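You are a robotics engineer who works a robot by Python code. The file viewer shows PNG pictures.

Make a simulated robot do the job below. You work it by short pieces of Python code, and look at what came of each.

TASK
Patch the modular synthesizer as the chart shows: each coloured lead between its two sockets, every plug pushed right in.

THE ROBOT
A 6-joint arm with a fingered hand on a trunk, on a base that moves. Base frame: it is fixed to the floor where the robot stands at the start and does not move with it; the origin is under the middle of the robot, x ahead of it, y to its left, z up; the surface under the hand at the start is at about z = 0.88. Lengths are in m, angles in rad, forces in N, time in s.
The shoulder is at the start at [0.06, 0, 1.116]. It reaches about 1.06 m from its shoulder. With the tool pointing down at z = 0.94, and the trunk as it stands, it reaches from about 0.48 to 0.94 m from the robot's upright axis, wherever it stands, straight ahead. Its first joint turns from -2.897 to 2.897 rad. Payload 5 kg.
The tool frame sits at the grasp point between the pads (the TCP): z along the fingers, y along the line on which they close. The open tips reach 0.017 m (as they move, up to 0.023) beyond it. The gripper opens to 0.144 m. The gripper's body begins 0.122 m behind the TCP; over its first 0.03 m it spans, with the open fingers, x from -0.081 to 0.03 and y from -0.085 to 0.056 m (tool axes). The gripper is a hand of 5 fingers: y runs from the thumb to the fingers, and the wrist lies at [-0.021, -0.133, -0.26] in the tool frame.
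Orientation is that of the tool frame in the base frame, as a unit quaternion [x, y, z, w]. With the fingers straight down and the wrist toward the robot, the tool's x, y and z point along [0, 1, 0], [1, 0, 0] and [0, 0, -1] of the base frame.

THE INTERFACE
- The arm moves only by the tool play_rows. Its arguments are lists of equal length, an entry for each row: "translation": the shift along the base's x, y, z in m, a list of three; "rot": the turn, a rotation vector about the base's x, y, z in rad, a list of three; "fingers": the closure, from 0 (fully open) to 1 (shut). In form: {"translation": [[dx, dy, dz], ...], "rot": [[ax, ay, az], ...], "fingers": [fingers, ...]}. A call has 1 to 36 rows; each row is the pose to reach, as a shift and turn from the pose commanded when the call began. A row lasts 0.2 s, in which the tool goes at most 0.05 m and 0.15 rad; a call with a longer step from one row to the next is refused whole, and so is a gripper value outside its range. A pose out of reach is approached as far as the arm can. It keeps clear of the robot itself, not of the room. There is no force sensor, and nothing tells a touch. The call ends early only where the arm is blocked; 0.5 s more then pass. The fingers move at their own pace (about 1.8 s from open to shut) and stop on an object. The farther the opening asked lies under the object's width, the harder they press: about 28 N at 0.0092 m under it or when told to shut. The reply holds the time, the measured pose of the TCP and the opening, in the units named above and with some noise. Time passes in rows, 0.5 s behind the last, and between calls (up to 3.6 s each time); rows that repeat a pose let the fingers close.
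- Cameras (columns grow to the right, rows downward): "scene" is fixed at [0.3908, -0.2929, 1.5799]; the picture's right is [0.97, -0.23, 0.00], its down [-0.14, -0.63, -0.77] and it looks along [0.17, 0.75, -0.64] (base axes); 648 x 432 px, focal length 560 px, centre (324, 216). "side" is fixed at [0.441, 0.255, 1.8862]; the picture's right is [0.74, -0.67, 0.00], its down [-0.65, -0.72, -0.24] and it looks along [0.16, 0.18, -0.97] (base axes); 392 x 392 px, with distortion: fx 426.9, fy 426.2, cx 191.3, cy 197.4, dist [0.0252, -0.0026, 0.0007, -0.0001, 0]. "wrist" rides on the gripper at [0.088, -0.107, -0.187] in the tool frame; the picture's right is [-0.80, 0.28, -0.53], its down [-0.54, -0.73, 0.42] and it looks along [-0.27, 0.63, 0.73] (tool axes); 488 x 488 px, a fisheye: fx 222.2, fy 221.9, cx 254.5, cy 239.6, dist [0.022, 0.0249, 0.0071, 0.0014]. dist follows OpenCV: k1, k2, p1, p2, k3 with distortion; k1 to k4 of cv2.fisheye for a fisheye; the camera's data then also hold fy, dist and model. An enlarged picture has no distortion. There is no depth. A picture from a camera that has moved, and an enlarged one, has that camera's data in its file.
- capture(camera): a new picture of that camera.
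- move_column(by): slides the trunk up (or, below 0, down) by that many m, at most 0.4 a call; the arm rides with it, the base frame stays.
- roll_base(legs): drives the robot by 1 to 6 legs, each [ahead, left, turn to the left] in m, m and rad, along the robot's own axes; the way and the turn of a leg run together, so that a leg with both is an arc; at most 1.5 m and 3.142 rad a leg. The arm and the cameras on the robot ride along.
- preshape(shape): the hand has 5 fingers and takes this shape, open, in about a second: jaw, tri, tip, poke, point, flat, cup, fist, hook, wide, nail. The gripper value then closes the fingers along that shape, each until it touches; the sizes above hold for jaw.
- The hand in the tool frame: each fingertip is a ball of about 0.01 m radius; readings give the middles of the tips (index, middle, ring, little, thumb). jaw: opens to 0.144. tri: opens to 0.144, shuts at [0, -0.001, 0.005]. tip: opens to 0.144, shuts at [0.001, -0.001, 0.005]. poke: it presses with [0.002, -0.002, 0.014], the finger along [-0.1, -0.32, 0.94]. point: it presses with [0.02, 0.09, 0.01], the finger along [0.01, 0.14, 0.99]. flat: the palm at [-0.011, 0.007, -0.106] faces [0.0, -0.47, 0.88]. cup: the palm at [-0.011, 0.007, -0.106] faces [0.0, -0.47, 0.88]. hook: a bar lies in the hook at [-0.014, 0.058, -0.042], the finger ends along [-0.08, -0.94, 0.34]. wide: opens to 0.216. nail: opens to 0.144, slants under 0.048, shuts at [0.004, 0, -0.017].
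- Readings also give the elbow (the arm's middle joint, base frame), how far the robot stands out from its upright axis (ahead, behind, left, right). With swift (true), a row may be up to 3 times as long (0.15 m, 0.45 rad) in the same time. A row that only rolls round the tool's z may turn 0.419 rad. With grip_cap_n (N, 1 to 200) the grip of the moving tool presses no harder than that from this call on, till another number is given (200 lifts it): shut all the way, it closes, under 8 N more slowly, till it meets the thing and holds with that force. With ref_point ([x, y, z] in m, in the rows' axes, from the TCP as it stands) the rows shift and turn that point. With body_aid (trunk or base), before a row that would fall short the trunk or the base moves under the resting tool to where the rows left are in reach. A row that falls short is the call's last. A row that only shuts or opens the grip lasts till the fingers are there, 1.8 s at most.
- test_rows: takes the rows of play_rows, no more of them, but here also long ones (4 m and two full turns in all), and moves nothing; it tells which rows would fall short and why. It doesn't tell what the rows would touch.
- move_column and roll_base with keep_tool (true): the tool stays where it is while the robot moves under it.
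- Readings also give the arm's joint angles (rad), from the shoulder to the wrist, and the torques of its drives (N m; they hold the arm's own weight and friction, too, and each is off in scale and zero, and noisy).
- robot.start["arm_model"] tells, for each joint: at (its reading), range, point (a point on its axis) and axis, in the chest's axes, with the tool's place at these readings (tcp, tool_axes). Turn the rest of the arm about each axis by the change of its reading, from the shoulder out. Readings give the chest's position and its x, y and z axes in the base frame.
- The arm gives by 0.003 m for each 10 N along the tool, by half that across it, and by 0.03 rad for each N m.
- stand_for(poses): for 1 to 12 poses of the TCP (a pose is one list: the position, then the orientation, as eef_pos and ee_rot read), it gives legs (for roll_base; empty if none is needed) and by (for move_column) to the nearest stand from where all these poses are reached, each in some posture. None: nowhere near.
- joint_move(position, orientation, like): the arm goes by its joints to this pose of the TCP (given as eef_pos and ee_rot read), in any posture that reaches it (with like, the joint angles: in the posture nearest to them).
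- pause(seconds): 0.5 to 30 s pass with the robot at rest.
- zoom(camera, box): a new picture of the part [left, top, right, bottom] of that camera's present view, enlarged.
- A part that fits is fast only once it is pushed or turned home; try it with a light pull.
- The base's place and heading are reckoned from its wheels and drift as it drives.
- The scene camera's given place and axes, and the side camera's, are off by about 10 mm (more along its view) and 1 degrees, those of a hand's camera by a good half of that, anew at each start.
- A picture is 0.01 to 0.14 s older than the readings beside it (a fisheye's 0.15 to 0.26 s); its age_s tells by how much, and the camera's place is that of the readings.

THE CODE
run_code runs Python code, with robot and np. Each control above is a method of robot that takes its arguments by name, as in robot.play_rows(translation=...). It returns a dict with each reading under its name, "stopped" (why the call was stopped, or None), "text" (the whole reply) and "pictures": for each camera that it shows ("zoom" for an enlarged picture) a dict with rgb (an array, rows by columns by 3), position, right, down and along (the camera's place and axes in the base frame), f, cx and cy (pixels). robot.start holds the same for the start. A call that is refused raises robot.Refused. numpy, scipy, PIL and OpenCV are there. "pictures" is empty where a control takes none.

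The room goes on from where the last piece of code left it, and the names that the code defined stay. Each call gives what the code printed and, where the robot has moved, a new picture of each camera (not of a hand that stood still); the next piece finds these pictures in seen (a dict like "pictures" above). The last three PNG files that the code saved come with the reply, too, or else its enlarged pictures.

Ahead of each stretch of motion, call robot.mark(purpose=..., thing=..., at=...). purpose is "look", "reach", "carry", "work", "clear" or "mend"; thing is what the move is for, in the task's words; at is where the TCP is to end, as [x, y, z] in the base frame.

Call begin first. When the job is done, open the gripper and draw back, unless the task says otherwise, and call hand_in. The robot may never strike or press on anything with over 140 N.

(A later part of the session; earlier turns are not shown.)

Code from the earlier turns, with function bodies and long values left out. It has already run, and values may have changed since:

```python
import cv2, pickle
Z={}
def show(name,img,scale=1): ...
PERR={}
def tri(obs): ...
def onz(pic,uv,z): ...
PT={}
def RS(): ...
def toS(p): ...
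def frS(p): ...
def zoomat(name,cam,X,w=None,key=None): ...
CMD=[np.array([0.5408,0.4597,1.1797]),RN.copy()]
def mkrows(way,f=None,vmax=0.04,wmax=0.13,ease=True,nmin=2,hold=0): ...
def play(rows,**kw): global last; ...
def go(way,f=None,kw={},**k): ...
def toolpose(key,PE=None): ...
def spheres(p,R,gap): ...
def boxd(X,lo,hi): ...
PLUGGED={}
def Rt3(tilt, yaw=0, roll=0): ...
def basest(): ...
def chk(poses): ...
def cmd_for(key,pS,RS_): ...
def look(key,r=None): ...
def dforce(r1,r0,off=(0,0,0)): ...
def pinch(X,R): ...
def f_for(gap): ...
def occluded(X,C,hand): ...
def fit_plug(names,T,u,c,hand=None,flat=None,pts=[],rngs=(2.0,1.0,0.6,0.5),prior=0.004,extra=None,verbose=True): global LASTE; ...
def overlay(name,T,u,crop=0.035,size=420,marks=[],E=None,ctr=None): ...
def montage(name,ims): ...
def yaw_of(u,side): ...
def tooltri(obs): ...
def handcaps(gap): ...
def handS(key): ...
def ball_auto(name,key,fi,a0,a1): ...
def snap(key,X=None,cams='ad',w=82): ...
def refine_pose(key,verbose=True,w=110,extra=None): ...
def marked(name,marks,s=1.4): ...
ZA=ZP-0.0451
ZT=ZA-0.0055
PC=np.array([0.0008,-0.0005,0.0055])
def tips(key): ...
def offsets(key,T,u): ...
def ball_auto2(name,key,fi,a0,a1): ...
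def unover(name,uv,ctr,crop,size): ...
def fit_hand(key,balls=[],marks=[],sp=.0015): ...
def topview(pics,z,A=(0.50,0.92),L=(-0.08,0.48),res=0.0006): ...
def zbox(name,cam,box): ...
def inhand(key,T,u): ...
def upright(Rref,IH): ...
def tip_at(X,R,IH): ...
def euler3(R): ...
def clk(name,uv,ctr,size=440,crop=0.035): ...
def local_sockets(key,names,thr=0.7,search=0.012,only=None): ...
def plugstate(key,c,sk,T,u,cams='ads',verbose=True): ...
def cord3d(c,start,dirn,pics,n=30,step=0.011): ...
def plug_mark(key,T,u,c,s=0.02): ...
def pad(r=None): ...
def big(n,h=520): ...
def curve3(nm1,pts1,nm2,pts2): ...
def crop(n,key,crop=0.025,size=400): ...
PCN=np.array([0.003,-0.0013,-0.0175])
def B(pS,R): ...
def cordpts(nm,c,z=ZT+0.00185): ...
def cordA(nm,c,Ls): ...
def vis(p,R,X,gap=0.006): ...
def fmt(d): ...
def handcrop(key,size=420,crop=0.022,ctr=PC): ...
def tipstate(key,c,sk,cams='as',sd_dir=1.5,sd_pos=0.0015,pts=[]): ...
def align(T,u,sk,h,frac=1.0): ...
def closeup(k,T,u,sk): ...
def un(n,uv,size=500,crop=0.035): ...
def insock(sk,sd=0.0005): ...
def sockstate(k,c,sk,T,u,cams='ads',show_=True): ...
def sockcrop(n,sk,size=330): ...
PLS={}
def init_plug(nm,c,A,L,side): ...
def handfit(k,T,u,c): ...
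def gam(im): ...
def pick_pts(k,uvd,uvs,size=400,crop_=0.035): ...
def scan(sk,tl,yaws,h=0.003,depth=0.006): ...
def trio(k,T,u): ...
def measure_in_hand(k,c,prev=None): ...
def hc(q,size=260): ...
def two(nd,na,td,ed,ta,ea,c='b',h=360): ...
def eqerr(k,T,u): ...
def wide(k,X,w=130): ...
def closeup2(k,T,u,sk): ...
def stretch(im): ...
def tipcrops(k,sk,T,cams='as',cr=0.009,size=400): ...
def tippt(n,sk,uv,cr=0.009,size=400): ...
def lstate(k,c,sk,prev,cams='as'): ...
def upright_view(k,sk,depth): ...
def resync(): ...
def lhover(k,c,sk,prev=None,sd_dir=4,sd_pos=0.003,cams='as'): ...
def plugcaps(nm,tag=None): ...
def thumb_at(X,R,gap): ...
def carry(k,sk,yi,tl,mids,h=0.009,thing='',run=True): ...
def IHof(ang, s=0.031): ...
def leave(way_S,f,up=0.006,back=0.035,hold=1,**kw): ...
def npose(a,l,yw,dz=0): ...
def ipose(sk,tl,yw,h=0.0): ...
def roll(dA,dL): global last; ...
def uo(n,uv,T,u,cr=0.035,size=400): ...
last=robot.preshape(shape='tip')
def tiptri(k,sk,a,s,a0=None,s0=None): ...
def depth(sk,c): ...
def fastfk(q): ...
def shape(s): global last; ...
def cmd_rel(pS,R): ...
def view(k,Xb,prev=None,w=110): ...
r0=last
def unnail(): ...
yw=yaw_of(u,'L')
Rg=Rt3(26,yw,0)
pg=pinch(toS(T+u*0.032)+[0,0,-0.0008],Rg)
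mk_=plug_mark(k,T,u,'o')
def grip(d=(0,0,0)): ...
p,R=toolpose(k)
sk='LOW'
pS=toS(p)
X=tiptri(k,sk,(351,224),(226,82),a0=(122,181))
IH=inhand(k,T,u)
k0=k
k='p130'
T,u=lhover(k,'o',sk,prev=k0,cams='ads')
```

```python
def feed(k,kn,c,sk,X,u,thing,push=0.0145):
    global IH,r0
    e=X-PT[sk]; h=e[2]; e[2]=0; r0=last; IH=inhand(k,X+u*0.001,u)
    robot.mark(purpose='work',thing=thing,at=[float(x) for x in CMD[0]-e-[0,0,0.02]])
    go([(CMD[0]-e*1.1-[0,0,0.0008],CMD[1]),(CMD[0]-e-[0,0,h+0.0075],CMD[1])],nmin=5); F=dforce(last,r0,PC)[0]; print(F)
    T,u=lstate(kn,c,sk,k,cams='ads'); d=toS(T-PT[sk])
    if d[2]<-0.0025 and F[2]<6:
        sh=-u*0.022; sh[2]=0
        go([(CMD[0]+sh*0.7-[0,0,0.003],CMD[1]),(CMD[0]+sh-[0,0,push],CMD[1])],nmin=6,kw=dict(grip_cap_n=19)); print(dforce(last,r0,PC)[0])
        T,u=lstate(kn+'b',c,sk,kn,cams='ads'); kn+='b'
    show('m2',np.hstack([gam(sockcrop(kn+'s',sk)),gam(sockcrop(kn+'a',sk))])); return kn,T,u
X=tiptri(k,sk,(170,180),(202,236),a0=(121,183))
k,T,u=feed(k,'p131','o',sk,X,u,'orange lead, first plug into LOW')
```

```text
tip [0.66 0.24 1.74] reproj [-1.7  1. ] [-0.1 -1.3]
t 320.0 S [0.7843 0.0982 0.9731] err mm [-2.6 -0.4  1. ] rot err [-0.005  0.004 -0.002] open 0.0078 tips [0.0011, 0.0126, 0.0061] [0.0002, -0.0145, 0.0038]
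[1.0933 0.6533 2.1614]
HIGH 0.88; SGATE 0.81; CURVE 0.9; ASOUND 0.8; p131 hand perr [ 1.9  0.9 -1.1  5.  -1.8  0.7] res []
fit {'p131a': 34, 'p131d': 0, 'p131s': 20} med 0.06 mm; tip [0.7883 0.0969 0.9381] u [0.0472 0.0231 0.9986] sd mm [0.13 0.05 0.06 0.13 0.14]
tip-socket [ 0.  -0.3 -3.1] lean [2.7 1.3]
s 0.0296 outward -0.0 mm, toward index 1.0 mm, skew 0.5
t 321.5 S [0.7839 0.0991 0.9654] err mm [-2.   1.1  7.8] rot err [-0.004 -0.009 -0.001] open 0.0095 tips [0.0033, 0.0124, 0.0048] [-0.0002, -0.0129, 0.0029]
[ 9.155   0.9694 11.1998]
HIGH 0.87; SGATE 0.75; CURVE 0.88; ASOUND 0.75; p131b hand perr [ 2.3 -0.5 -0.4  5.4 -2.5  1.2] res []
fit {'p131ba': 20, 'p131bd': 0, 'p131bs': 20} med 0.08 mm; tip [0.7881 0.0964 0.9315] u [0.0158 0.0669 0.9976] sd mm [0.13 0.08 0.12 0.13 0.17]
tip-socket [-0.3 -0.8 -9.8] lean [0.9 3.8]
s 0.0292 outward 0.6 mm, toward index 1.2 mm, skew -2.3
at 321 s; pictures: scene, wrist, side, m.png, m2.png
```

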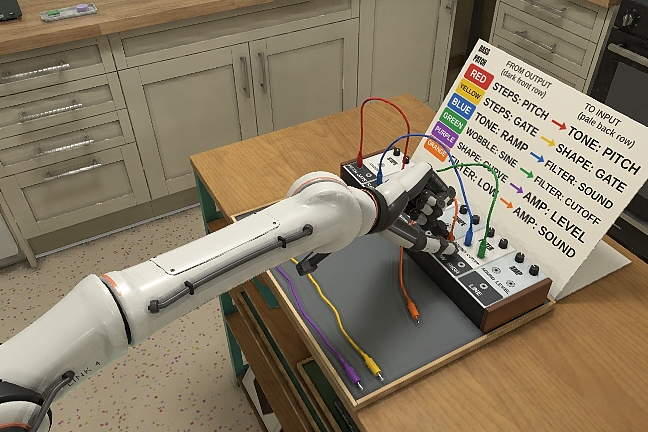

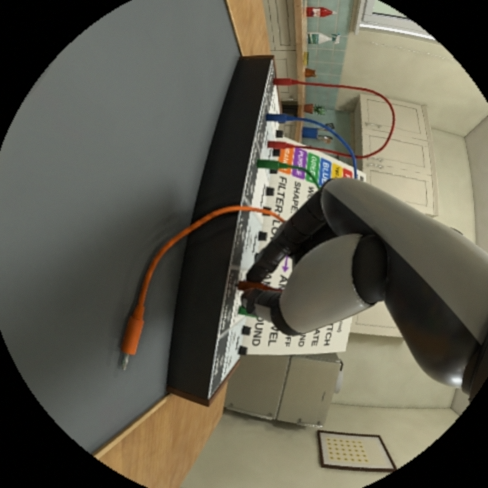

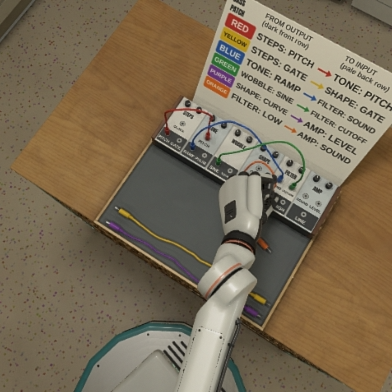

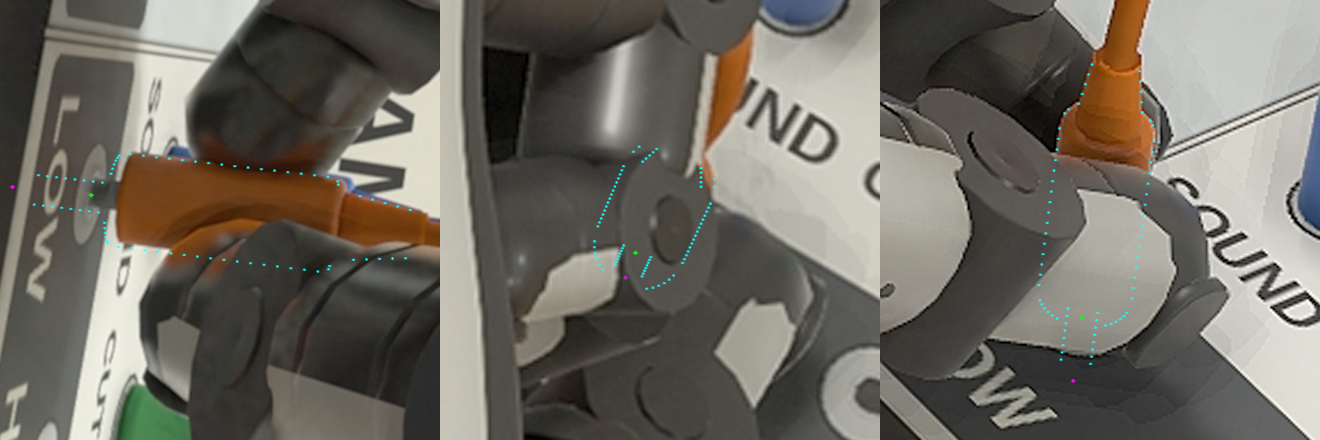

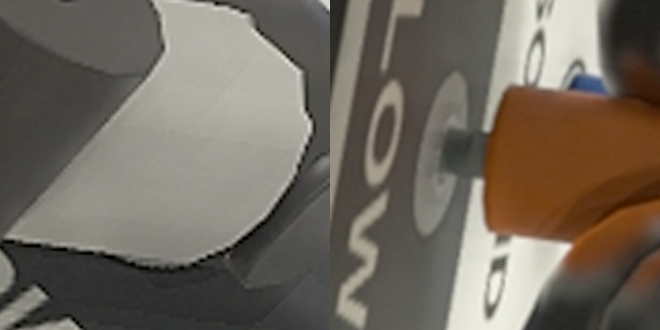

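```python
def push(k,kn,c,sk,dA,dL,dz):
    go([(CMD[0]+frS([dA*0.9,dL*0.9,-0.0005]),CMD[1]),(CMD[0]+frS([dA,dL,-dz]),CMD[1])],nmin=4); print(dforce(last,r0,PC)[0])
    T,u=lstate(kn,c,sk,k,cams='ads'); show('m2',np.hstack([gam(sockcrop(kn+'s',sk)),gam(sockcrop(kn+'a',sk))])); return kn,T,u
k,T,u=push(k,'p132','o',sk,0,-0.0012,0.0045)
```

```text
t 322.3 S [0.7835 0.0962 0.9608] err mm [-2.4 -0.6  7.7] rot err [-0.003 -0.006  0.001] open 0.009 tips [0.0013, 0.0131, 0.0051] [-0.0002, -0.0129, 0.0029]
[7.6378 2.3118 9.9825]
HIGH 0.87; SGATE 0.7; CURVE 0.89; ASOUND 0.71; p132 hand perr [1.6 1.9 0.1 6.3 0.4 0.8] res []
fit {'p132a': 24, 'p132d': 0, 'p132s': 20} med 0.13 mm; tip [0.7881 0.0964 0.9267] u [0.0137 0.0255 0.9996] sd mm [0.15 0.08 0.14 0.17 0.2 ]
tip-socket [ -0.3  -0.7 -14.6] lean [0.8 1.5]
s 0.0293 outward 0.5 mm, toward index 0.9 mm, skew -1.3
at 322 s; pictures: scene, wrist, side, m.png, m2.png
```

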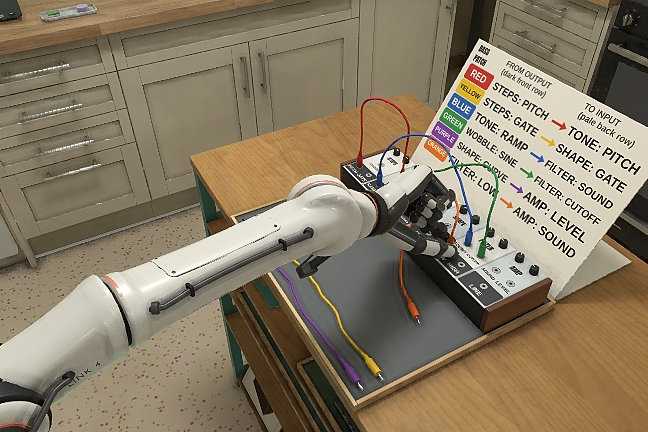

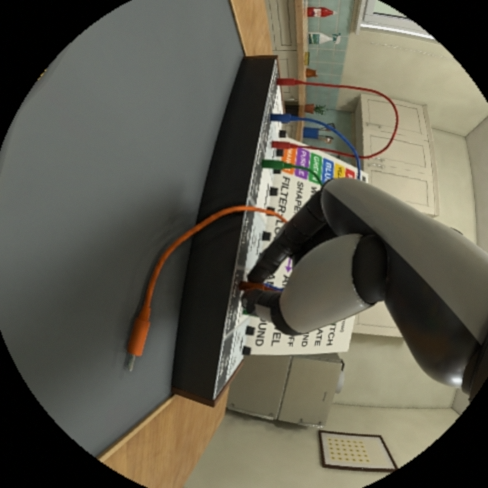

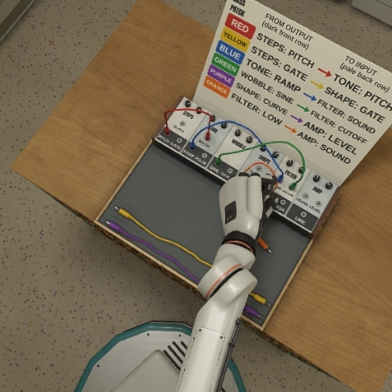

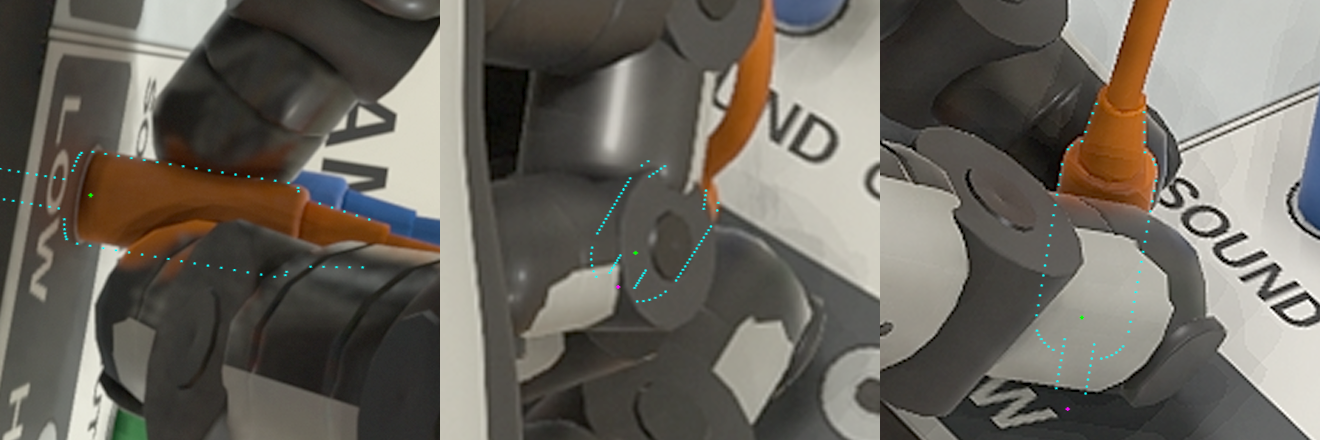

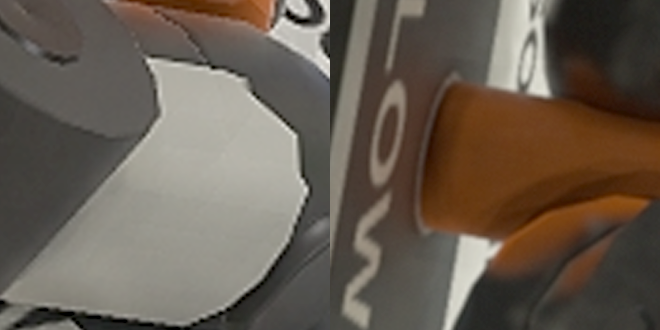

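```python
PLUGGED['LOW']='o'
Xc=frS([0.68,0.065,ZA]); zoomat('o2d','side',Xc,w=66); zoomat('o2s','scene',Xc); zoomat('o2a','wrist',Xc,w=110,key=k)
montage('m',[cv2.resize(np.ascontiguousarray(Z['o2d']['rgb']),(360,360)),cv2.resize(np.ascontiguousarray(Z['o2s']['rgb']),(540,360)),cv2.resize(np.ascontiguousarray(Z['o2a']['rgb']),(360,360))])
```

```text
at 322 s; pictures: m.png
```

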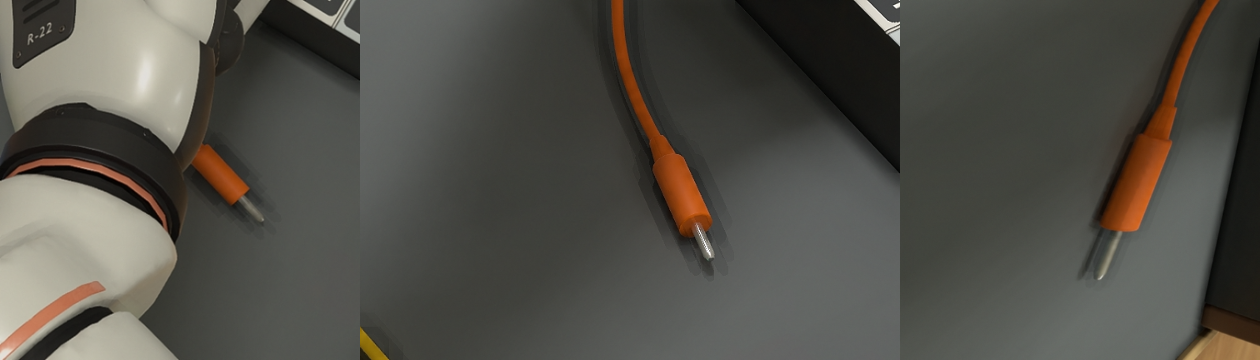

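```python
way=[(np.array([0.70,0.125,1.02]),Rt3(-30,38,0)),(np.array([0.655,0.07,0.985]),Rt3(0,-10,0))]; chk(way)
rows=leave(way,f_for(0.018),hold=0,up=0.007)
robot.mark(purpose='clear',thing='orange lead at LOW',at=[float(x) for x in frS(way[-1][0])])
play(rows,grip_cap_n=5)
k='p133'; look(k); refine_pose(k)
zoomat('o2d','side',Xc,w=66); zoomat('o2s','scene',Xc); zoomat('o2a','wrist',Xc,w=130,key=k)
montage('m',[cv2.resize(np.ascontiguousarray(Z['o2d']['rgb']),(360,360)),cv2.resize(np.ascontiguousarray(Z['o2s']['rgb']),(540,360)),cv2.resize(np.ascontiguousarray(Z['o2a']['rgb']),(360,360))])
```

```text
[0.7   0.125 1.02 ] [-0.63 -0.11  1.5  -0.56  1.15 -0.74] err 0.0 sv 0.049
[0.655 0.07  0.985] [-0.49 -0.18  1.59 -0.64  1.34  0.05] err 0.0 sv 0.103
t 325.9 S [0.6533 0.0684 0.9854] err mm [-1.7 -1.6  0.4] rot err [-0.001 -0.003  0.004] open 0.0196 tips [0.0009, 0.0188, 0.0064] [0.0005, -0.0201, 0.004]
p133 8 sockets; perr [ 1.8  2.3 -0.  -0.4 -4.6 -3. ] rms px 0.06
at 326 s; pictures: scene, wrist, side, m.png
```

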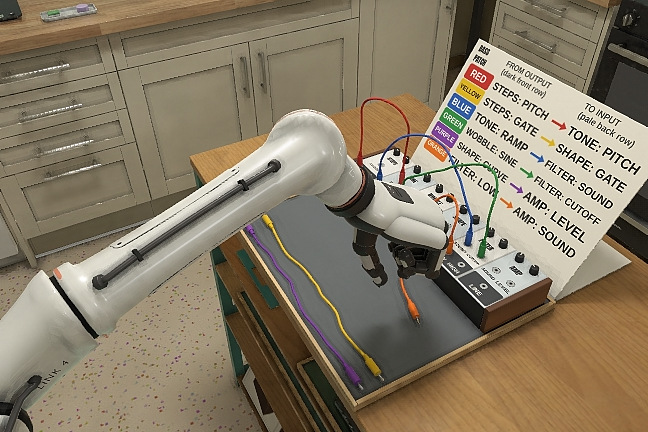

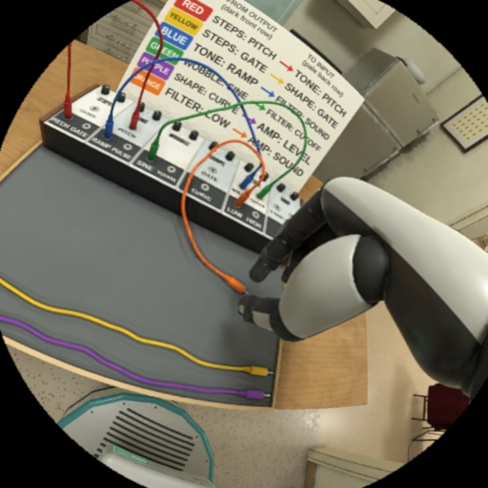

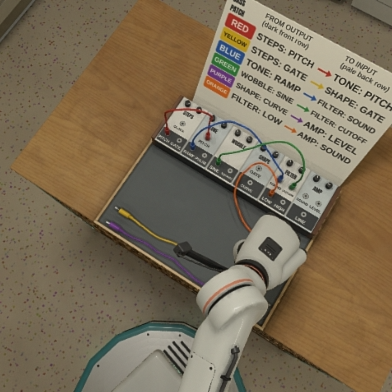

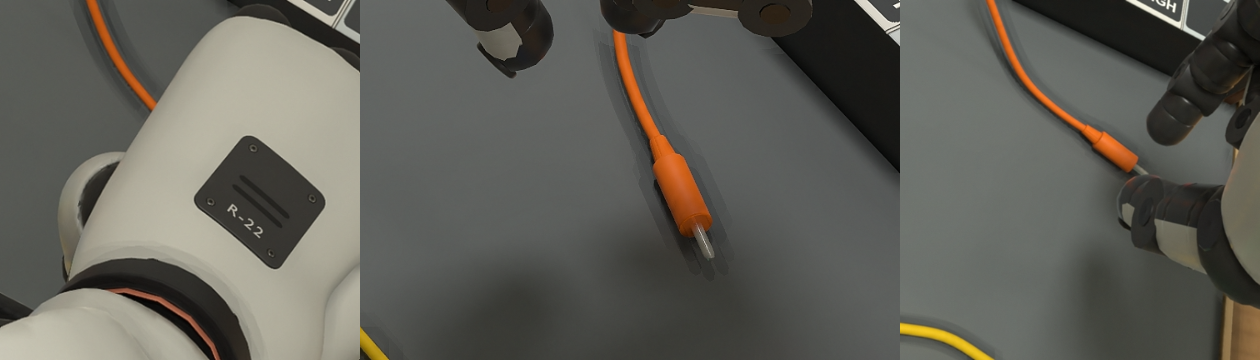

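```python
f_=432/360; Xt=onz('o2s',np.array([350,258.])*f_,ZA); Xe=onz('o2s',np.array([297,137.])*f_,ZA); print(toS(Xt),toS(Xe))
T,u=fit_plug(['o2s','o2a'],Xt,Xe-Xt,'o',rngs=(3,2,1,0.6,0.5),hand=handS(k),prior=0.003); yw=yaw_of(u,'R'); print(yw,np.degrees(np.arcsin(u[2]))); PLS['o2']=(T,u)
X=toS(T+u*0.027); pn,Rn=npose(X[0],X[1],yw,0.020); chk([(pn,Rn),npose(0.506,0.098,-90),(pinch([0.51,0.098,0.91],Rt3(0,0,0)),Rt3(0,0,0)),(pinch([0.51,0.098,0.893],Rt3(12,88,0)),Rt3(12,88,0))])
robot.mark(purpose='reach',thing='orange lead, second plug',at=[float(x) for x in frS(pn-[0,0,0.02])])
shape('nail'); fo=f_for(0.0185)
go([cmd_for(k,pn+[-0.012,0,0.04],Rn),cmd_for(k,pn+[0,0,0.012],Rn),cmd_for(k,pn,Rn)],f=fo,nmin=9,hold=1)
view('p134',T+u*0.026,prev=k); k='p134'; refine_pose(k); mk_=plug_mark(k,T,u,'o'); fit_hand(k,[(k+'s',4,-40,100)],[mk_]); print([toS(x) for x in tips(k)]); trio(k,T,u)
```

```text
[0.6836 0.0273 0.8962] [0.6979 0.0756 0.8962]
fit {'o2s': 56, 'o2a': 58} med 0.13 mm; tip [0.6842 0.027  0.8958] u [0.252  0.9665 0.0481] sd mm [0.06 0.04 0.12 0.28 0.27]
-14.614700896075412 2.7544109085004864
[0.692 0.05  0.904] [-0.45 -0.12  1.73 -0.62  1.12  0.24] err 0.0001 sv 0.108
[0.503 0.097 0.884] [-0.91 -0.13  1.79 -1.41  2.36  1.27] err 0.0 sv 0.095
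[0.51  0.097 0.916] [-0.64 -0.6   2.08 -0.6   1.25  0.08] err 0.0001 sv 0.083
[0.512 0.098 0.898] [-0.21 -0.06  1.72 -0.07  2.09 -2.23] err 0.0001 sv 0.081
t 329.4 S [0.6883 0.0502 0.9047] err mm [-2.8  1.   0.4] rot err [-0.002  0.002  0.001] open 0.0213 tips [0.004, 0.0186, -0.016] [0.003, -0.0226, -0.0175]
p134 6 sockets; perr [ 1.9  2.5 -0.9 -0.7 -3.5 -1.1] rms px 0.11
p134 hand perr [ 2.1  2.4 -0.9 -0.5 -3.  -0.8] res [-1.4  0.5 -0.8 -0.4]
[array([0.7098, 0.0494, 0.9188]), array([0.6696, 0.0588, 0.9206])]
at 329 s; pictures: scene, wrist, side, m.png
```

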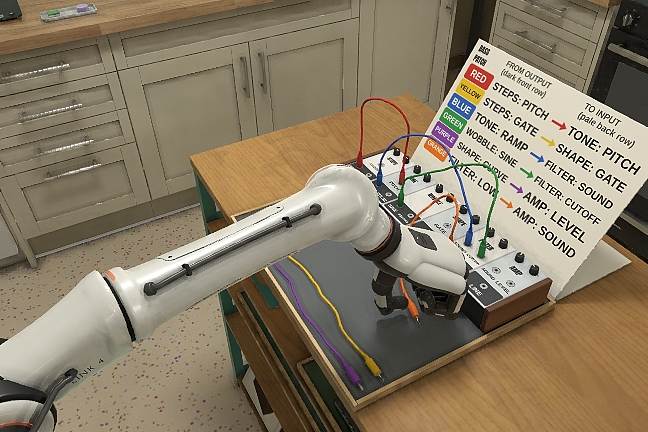

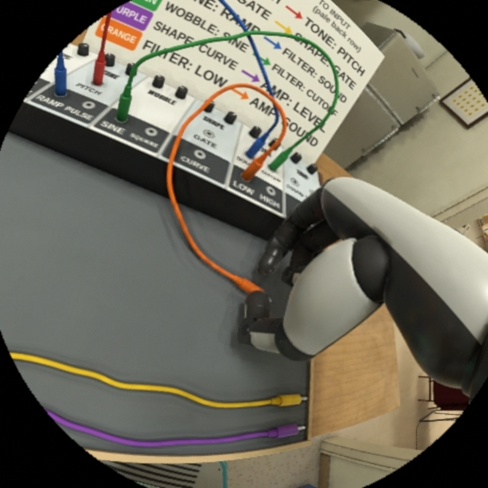

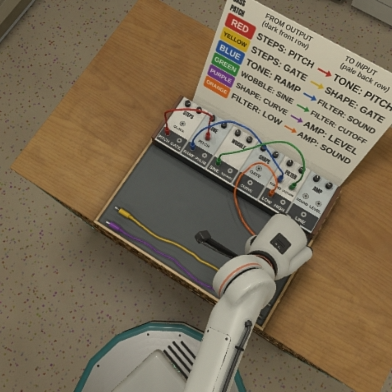

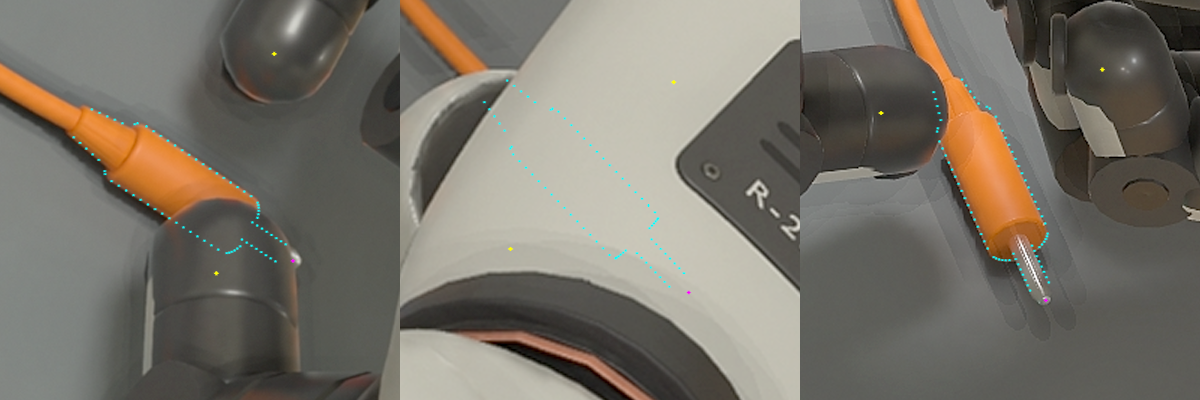

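```python
c_=frS([0.75,0.03,0.94]); zoomat('t1','side',c_,w=66); zoomat('t2','wrist',frS([0.745,0.05,0.925]),w=130,key=k); zoomat('t3','scene',c_)
edge=[(frS([0.76,l,0.9413]),(255,0,0)) for l in np.arange(-0.03,0.12,0.005)]
montage('m',[gam(overlay(n,None,None,ctr=c_,crop=0.06,size=440,marks=edge)) for n in ('t1','t2','t3')])
```

```text
at 329 s; pictures: m.png
```

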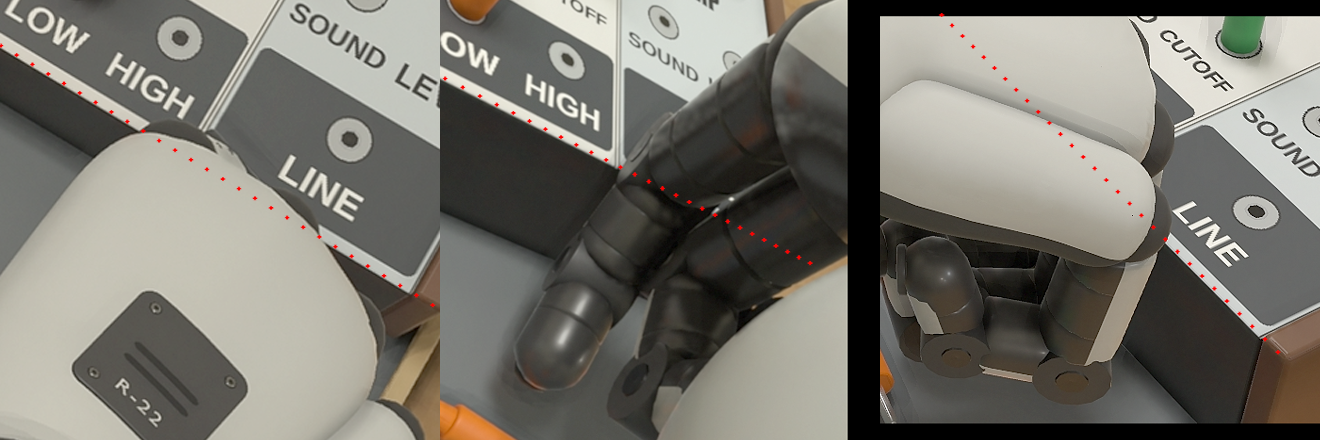

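```python
X=toS(T+u*0.027); Rn=Rt3(0,yw,-0.8); pn=np.array([X[0],X[1],ZT+0.0107])-Rn@PCN-Rn[:,1]*0.003; r0=last
go([cmd_for(k,pn+[0,0,0.009],Rn),cmd_for(k,pn,Rn)],nmin=5); print(dforce(last,r0,PCN))
view('p135',T+u*0.026,prev=k); k='p135'; refine_pose(k); print([toS(x) for x in tips(k)]); trio(k,T,u)
```

```text
t 330.6 S [0.6846 0.0487 0.8866] err mm [-4.8 -0.6  2.4] rot err [-0.002 -0.016  0.001] open 0.018 tips [0.004, 0.0186, -0.016] [0.0031, -0.0203, -0.0183]
(array([-6.3476, -0.3998,  5.4123]), array([-0.17  , -0.5189,  0.5049, -0.0035, -0.0989, -0.0621]))
p135 5 sockets; perr [ 2.   2.1  1.9 -0.9 -2.2 -1.5] rms px 0.1
[array([0.7065, 0.0496, 0.9056]), array([0.6686, 0.0586, 0.9066])]
at 331 s; pictures: scene, wrist, side, m.png
```

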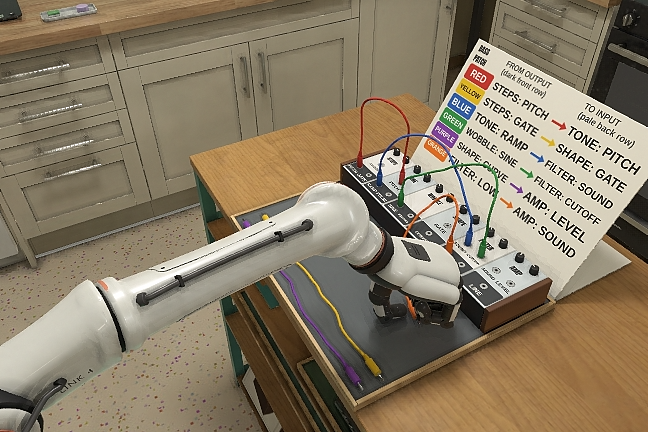

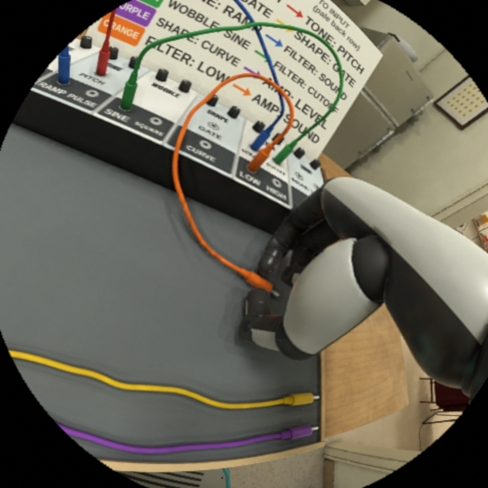

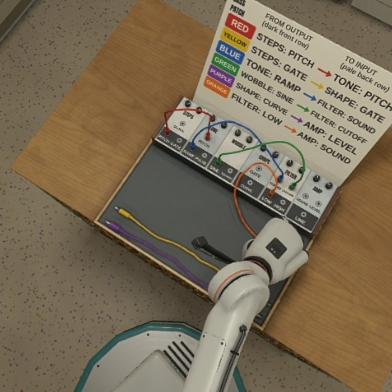

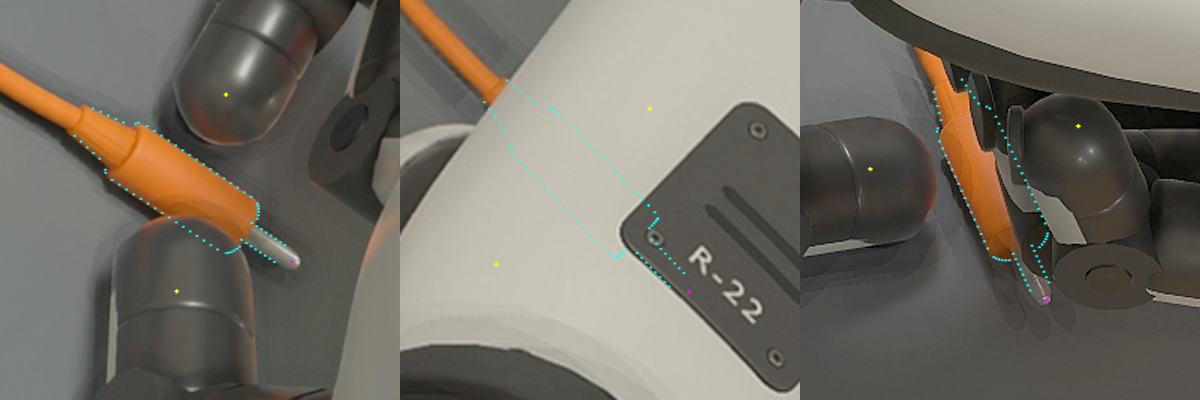

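```python
sh=frS(-Rn[:,1]*0.002).tolist(); f1=f_for(0.0135)
play(dict(translation=[sh,sh,sh,sh],rot=[[0,0,0]]*4,fingers=[f1,f1,1.0,1.0]),grip_cap_n=5); print('pad',pad(),dforce(last,r0,PCN)[0])
view('p136',T+u*0.026,prev=k); k='p136'; refine_pose(k); print([toS(x) for x in tips(k)])
T,u=fit_plug([k+'s',k+'a'],T,u,'o',rngs=(4,3,2,1,0.6,0.5),hand=None,prior=0.003,flat=ZA); trio(k,T,u)
```

```text
t 332.7 S [0.6848 0.0498 0.8855] err mm [-2.7 -0.   1.4] rot err [0.    0.001 0.001] open 0.0074 tips [0.005, 0.0122, -0.0166] [0.0029, -0.0127, -0.0197]
pad 0.0249 [ 1.092  -0.8821  2.7067]
p136 4 sockets; perr [ 1.4  2.2  0.1 -0.1 -2.1 -1. ] rms px 0.14
[array([0.7   , 0.0522, 0.9007]), array([0.6753, 0.0564, 0.9035])]
fit {'p136s': 22, 'p136a': 39} med 0.11 mm; tip [0.6837 0.0271 0.8954] u [0.1719 0.9828 0.0668] sd mm [0.08 0.05 0.11 0.23 0.18]
at 333 s; pictures: scene, wrist, side, m.png
```

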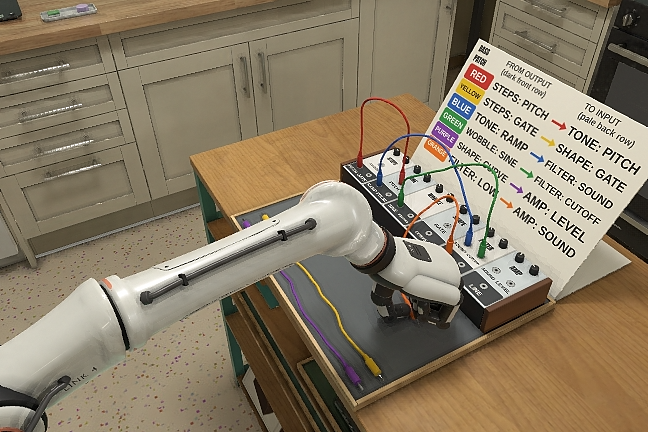

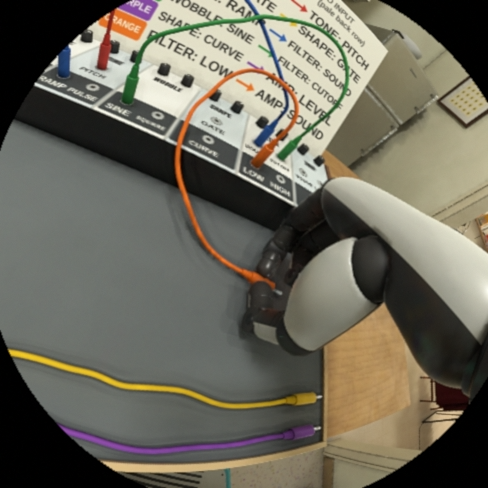

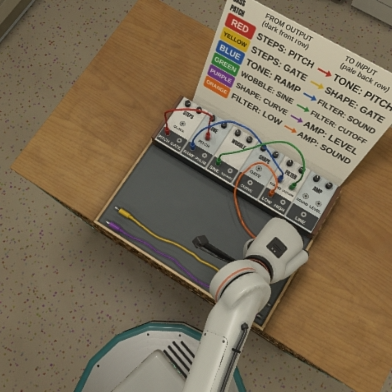

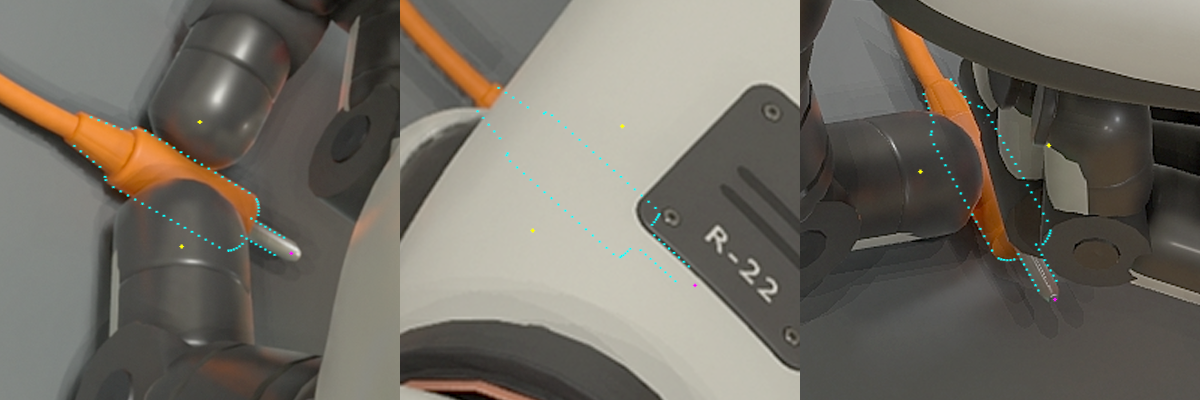

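```python
robot.mark(purpose='carry',thing='orange lead, second plug onto the front rim for a square grip',at=[float(x) for x in frS([0.506,0.098,0.887])])
p,R=toolpose(k); pS=toS(p); Rs=RS().T@R; IH=inhand(k,T,u); print(IH)
Rn=Rt3(0,-88,0); Xs=np.array([0.5095,0.100,0.9040]); pt_=Xs-Rn@np.array([0.0036,-0.0003,-0.0175+0.001])
way=[(pS+[-0.003,0,0.008],Rs),(pS+[-0.02,0.002,0.024],Rt3(0,-20,0)),(np.array([0.565,0.085,0.913]),Rt3(0,-72,0)),(pt_+[0.002,0,0.023],Rn),(pt_,Rn)]; chk(way)
go([cmd_for(k,*w_) for w_ in way],vmax=0.022,hold=1); print('pad',pad())
p,R=toolpose(k); look('p137'); PERR['p137']=PERR[k].copy(); k='p137'; refine_pose(k); p,R=toolpose(k); T,u=p+R@IH[0],R@IH[1]
view(k,T+u*0.026); trio(k,T,u); print(toS(T))
```

```text
(array([-0.0235,  0.0028, -0.0104]), array([ 0.9945, -0.0815, -0.0654]))
[0.684 0.051 0.893] [-0.46 -0.15  1.79 -0.62  1.07  0.28] err 0.0 sv 0.102
[0.667 0.053 0.909] [-0.5  -0.17  1.77 -0.72  1.19  0.37] err 0.0 sv 0.105
[0.565 0.085 0.913] [-0.83 -0.12  1.71 -1.35  2.1   1.06] err 0.0 sv 0.105
[0.508 0.1   0.911] [-0.91 -0.13  1.72 -1.49  2.43  1.15] err 0.0001 sv 0.086
[0.506 0.1   0.888] [-0.91 -0.13  1.79 -1.42  2.35  1.25] err 0.0 sv 0.087
t 336.2 S [0.5033 0.098  0.8881] err mm [-2.9 -0.9  1.5] rot err [-0.003 -0.     0.003] open 0.0071 tips [0.005, 0.0122, -0.0166] [0.0043, -0.013, -0.0188]
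pad 0.0252
p137 2 sockets; perr [ 1.5  0.9  0.4  0.9 -2.3  4.8] rms px 0.05
[0.4822 0.0935 0.8974]
at 336 s; pictures: scene, wrist, side, m.png
```

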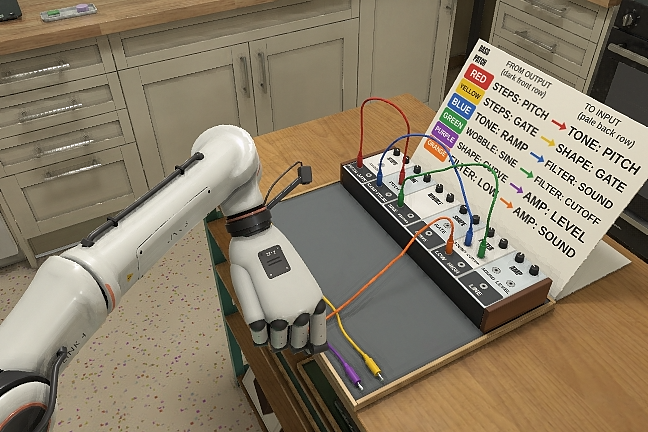

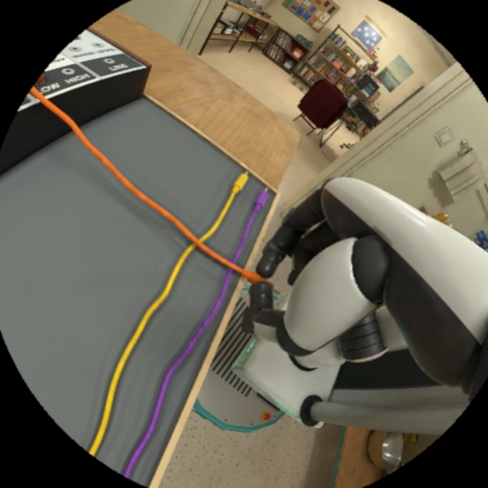

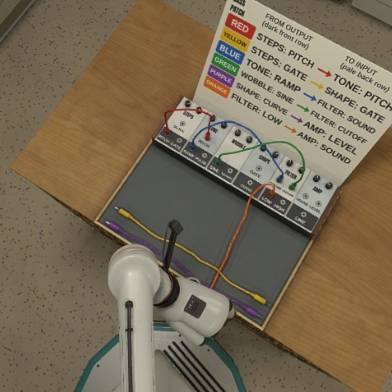

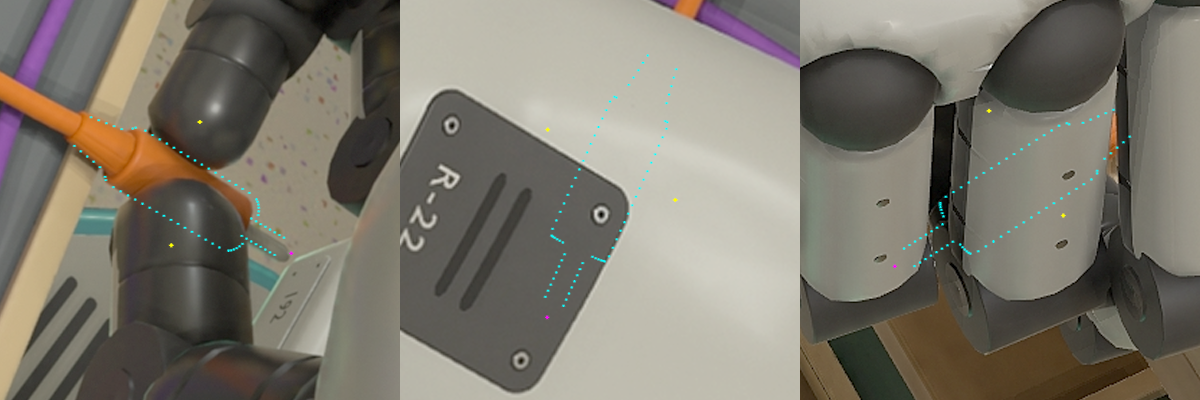

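```python
fo=f_for(0.021)
play(dict(translation=[[0,0,-0.003],[0,0,-0.003],[0,0,0.0],[0,0,0.01],[0,0,0.03],[0,0,0.048]],rot=[[0,0,0]]*6,fingers=[1.0,f_for(0.016),fo,fo,f_for(0.035),f_for(0.05)]))
Rg=Rt3(16,86,0); ph=pinch([0.510,0.098,0.913],Rg)
robot.mark(purpose='reach',thing='orange lead, second plug (plugging grip)',at=[float(x) for x in frS(ph-[0,0,0.022])])
shape('tip'); fo=f_for(0.018)
way=[(np.array([0.52,0.098,0.945]),Rt3(0,-30,0)),(np.array([0.52,0.098,0.945]),Rt3(0,30,0)),(ph+[0,0,0.014],Rt3(12,80,0)),(ph,Rg)]; chk(way)
rows=mkrows([cmd_for(k,*w_) for w_ in way],f=fo,wmax=0.14,hold=1); print(len(rows['rot'])); r=robot.test_rows(**rows); print(r['text'][:300])
```

```text
t 338.5 S [0.5029 0.1002 0.9344] err mm [-3.3  1.3 -0.2] rot err [-0.001 -0.003  0.003] open 0.0439 tips [0.002, 0.0334, -0.0148] [0.002, -0.0364, -0.0165]
[0.52  0.098 0.945] [-0.85 -0.45  1.91 -1.08  1.66  0.62] err 0.0 sv 0.084
[0.52  0.098 0.945] [-0.36 -0.52  1.96 -0.08  1.32 -0.86] err 0.0 sv 0.085
[0.512 0.098 0.932] [-0.18 -0.11  1.68 -0.04  2.08 -2.08] err 0.0 sv 0.098
[0.512 0.098 0.918] [-0.2  -0.03  1.64 -0.12  2.19 -2.2 ] err 0.0 sv 0.112
25
would fall short: row 11, 12, 13, 14, 15, 16, 17, 18, 19, 20, 21, 22, 23, 24, 25 (row 11: the arm would meet the robot's body; short by 0.0 m and 0.175 rad; another posture of the arm reaches the last pose; with body_aid the robot looks for a place from which the rows are in reach)
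fingertips at the
at 340 s; pictures: scene, wrist, side
```

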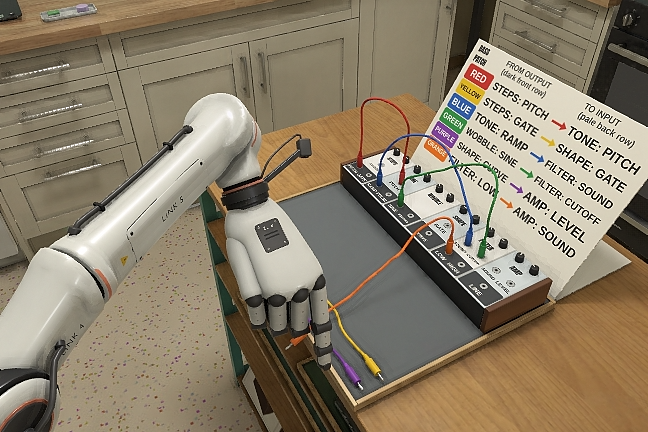

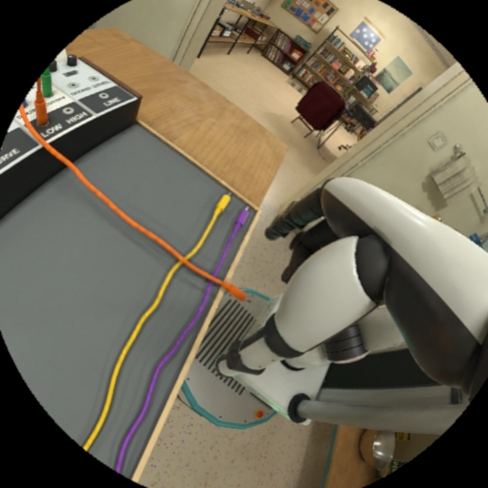

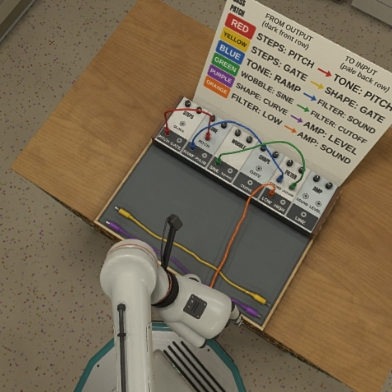

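```python
way=[(np.array([0.555,0.08,0.96]),Rt3(0,-55,0)),(np.array([0.605,0.10,0.97]),Rt3(0,-5,0)),(np.array([0.575,0.115,0.96]),Rt3(4,45,0)),(ph+[0.003,0,0.016],Rt3(13,80,0)),(ph,Rg)]; chk(way)
rows=mkrows([cmd_for(k,*w_) for w_ in way],f=fo,wmax=0.14,hold=1); r=robot.test_rows(**rows); print(r['text'][:200])
if not r['text'].startswith('would fall short'):
    play(rows)
    look('p138'); PERR['p138']=PERR['p132'].copy()*0; k='p138'; refine_pose(k); Xb=frS([0.51,0.098,0.89]); view(k,Xb)
    montage('m',[gam(overlay(k+q,None,None,ctr=Xb,crop=0.035,size=400,marks=[(x,(255,255,0)) for x in tips(k)])) for q in 'ads'])
```

```text
[0.555 0.08  0.96 ] [-0.82 -0.24  1.71 -1.29  1.97  0.81] err 0.0 sv 0.08
[0.605 0.1   0.97 ] [-0.58 -0.31  1.75 -0.63  1.31  0.07] err 0.0 sv 0.108
[0.575 0.115 0.96 ] [-0.28 -0.26  1.73  0.07  1.49 -1.25] err 0.0 sv 0.102
[0.515 0.098 0.934] [-0.18 -0.09  1.66 -0.05  2.1  -2.08] err 0.0 sv 0.117
[0.512 0.098 0.918] [-0.2  -0.03  1.64 -0.12  2.19 -2.2 ] err 0.0 sv 0.112
every row is in reach
fingertips at the last pose, as now bent (base frame): [[0.447, 0.314, 0.914], [0.494, 0.235, 0.979], [0.52, 0.235, 0.984], [0.539, 0.237, 0.989], [0.48, 0.152, 0.915]]
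t 345.0 S [0.5085 0.0997 0.9188] err mm [-4.4 -0.3  1.2] rot err [ 0.003  0.002 -0.   ] open 0.0163 tips [0.0008, 0.0184, 0.0051] [0.0, -0.0199, 0.0055]
no sockets
at 345 s; pictures: scene, wrist, side, m.png
```

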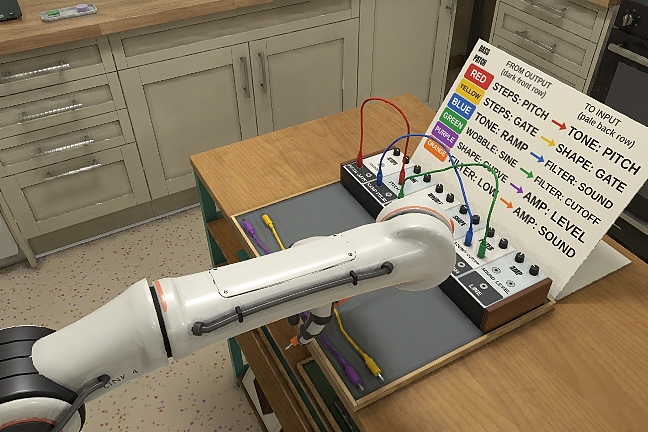

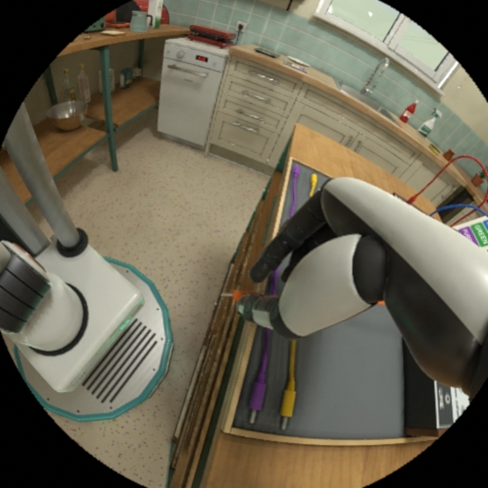

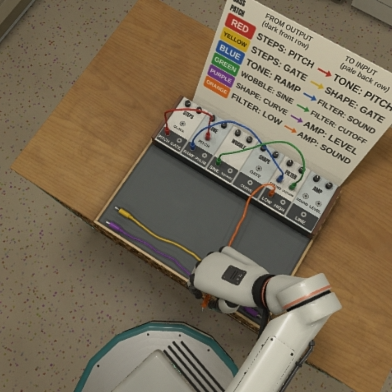

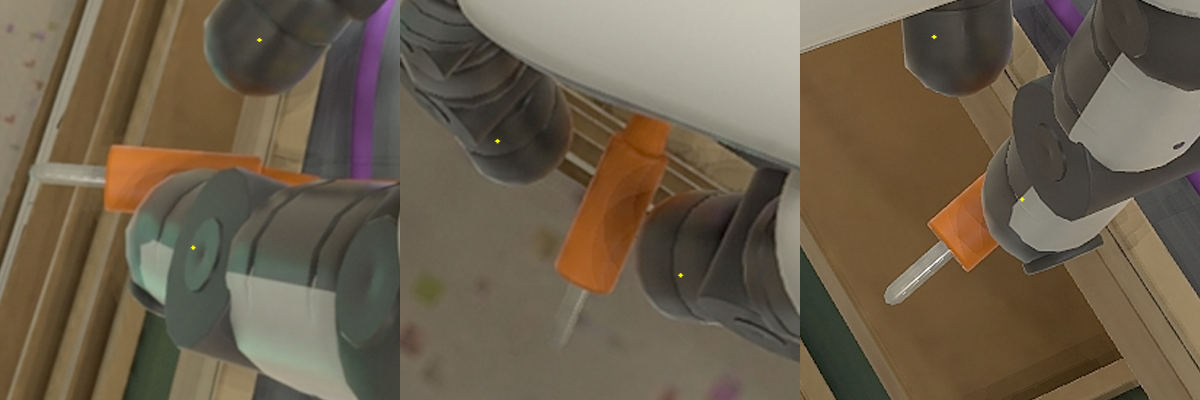

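```python
def uc(n,uv,c,cr=0.035,size=400): return (n,unover(n,np.array(uv,float),c,cr,size))
Xt=tri([uc(k+'d',(162,343),Xb),uc(k+'s',(90,299),Xb)]); Xf=tri([uc(k+'d',(183,282),Xb),uc(k+'s',(148,247),Xb)]); print(toS(Xt),toS(Xf))
T,u=fit_plug([k+'s',k+'d'],Xt,Xf-Xt,'o',hand=handS(k),rngs=(3,2,1,0.6,0.5),prior=0.005); yw=yaw_of(u,'L'); pit=np.degrees(np.arcsin(u[2])); print(yw,pit,toS(T+u*0.039))
PERR[k]=np.r_[frS([0.003,0,0]),0,0,0]; mk_=plug_mark(k,T,u,'o'); fit_hand(k,[(k+'d',0,10,130),(k+'d',4,100,220),(k+'s',0,30,150)],[mk_]); print([toS(x) for x in tips(k)]); trio(k,T,u)
def rimclear(pg,Rg,gap=0.018):
    Xs,rs,Ns=spheres(pg,Rg,gap); d=boxd(Xs,(0.524,-0.04,0.87),(0.53,0.41,0.894))-rs; return round(d.min()*1000,1),Ns[d.argmin()]
for yh in (88,92,96):
  for tl in (20,28):
    for s_ in (0.028,0.031):
        Rg=Rt3(tl,yh,0); pg=pinch(toS(T+u*s_),Rg); print(yh,tl,s_,rimclear(pg,Rg),np.round(-Rg.T@toS(u),2))
```

```text
[0.4855 0.0909 0.8863] [0.497  0.093  0.8908]
fit {'p138s': 19, 'p138d': 45} med 0.06 mm; tip [0.4856 0.0916 0.885 ] u [0.9213 0.138  0.3636] sd mm [0.05 0.03 0.17 0.   0.16]
98.52116120662365 21.32282608396686 [0.5215 0.097  0.8992]
p138 hand perr [ 3.8 -0.4 -1.8 -1.2 -2.3 -0.5] res [ 0.3 -0.6  0.6  1.1  0.3  0.3  0.1  0.9]
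[array([0.5125, 0.1168, 0.9113]), array([0.5103, 0.0786, 0.9108])]
88 20 0.028 (np.float64(1.2), 't1') [ 0.74 -0.17  0.65]
88 20 0.031 (np.float64(-0.6), 't10') [ 0.74 -0.17  0.65]
88 28 0.028 (np.float64(0.4), 't1') [ 0.64 -0.17  0.75]
88 28 0.031 (np.float64(-1.2), 't1') [ 0.64 -0.17  0.75]
92 20 0.028 (np.float64(-0.1), 't1') [ 0.75 -0.11  0.66]
92 20 0.031 (np.float64(-1.9), 't10') [ 0.75 -0.11  0.66]
92 28 0.028 (np.float64(-0.8), 't1') [ 0.65 -0.11  0.76]
92 28 0.031 (np.float64(-2.3), 't1') [ 0.65 -0.11  0.76]
96 20 0.028 (np.float64(-1.4), 't1') [ 0.75 -0.04  0.66]
96 20 0.031 (np.float64(-3.2), 't10') [ 0.75 -0.04  0.66]
96 28 0.028 (np.float64(-2.0), 't1') [ 0.65 -0.04  0.76]
96 28 0.031 (np.float64(-3.4), 't10') [ 0.65 -0.04  0.76]
at 345 s; pictures: m.png
```

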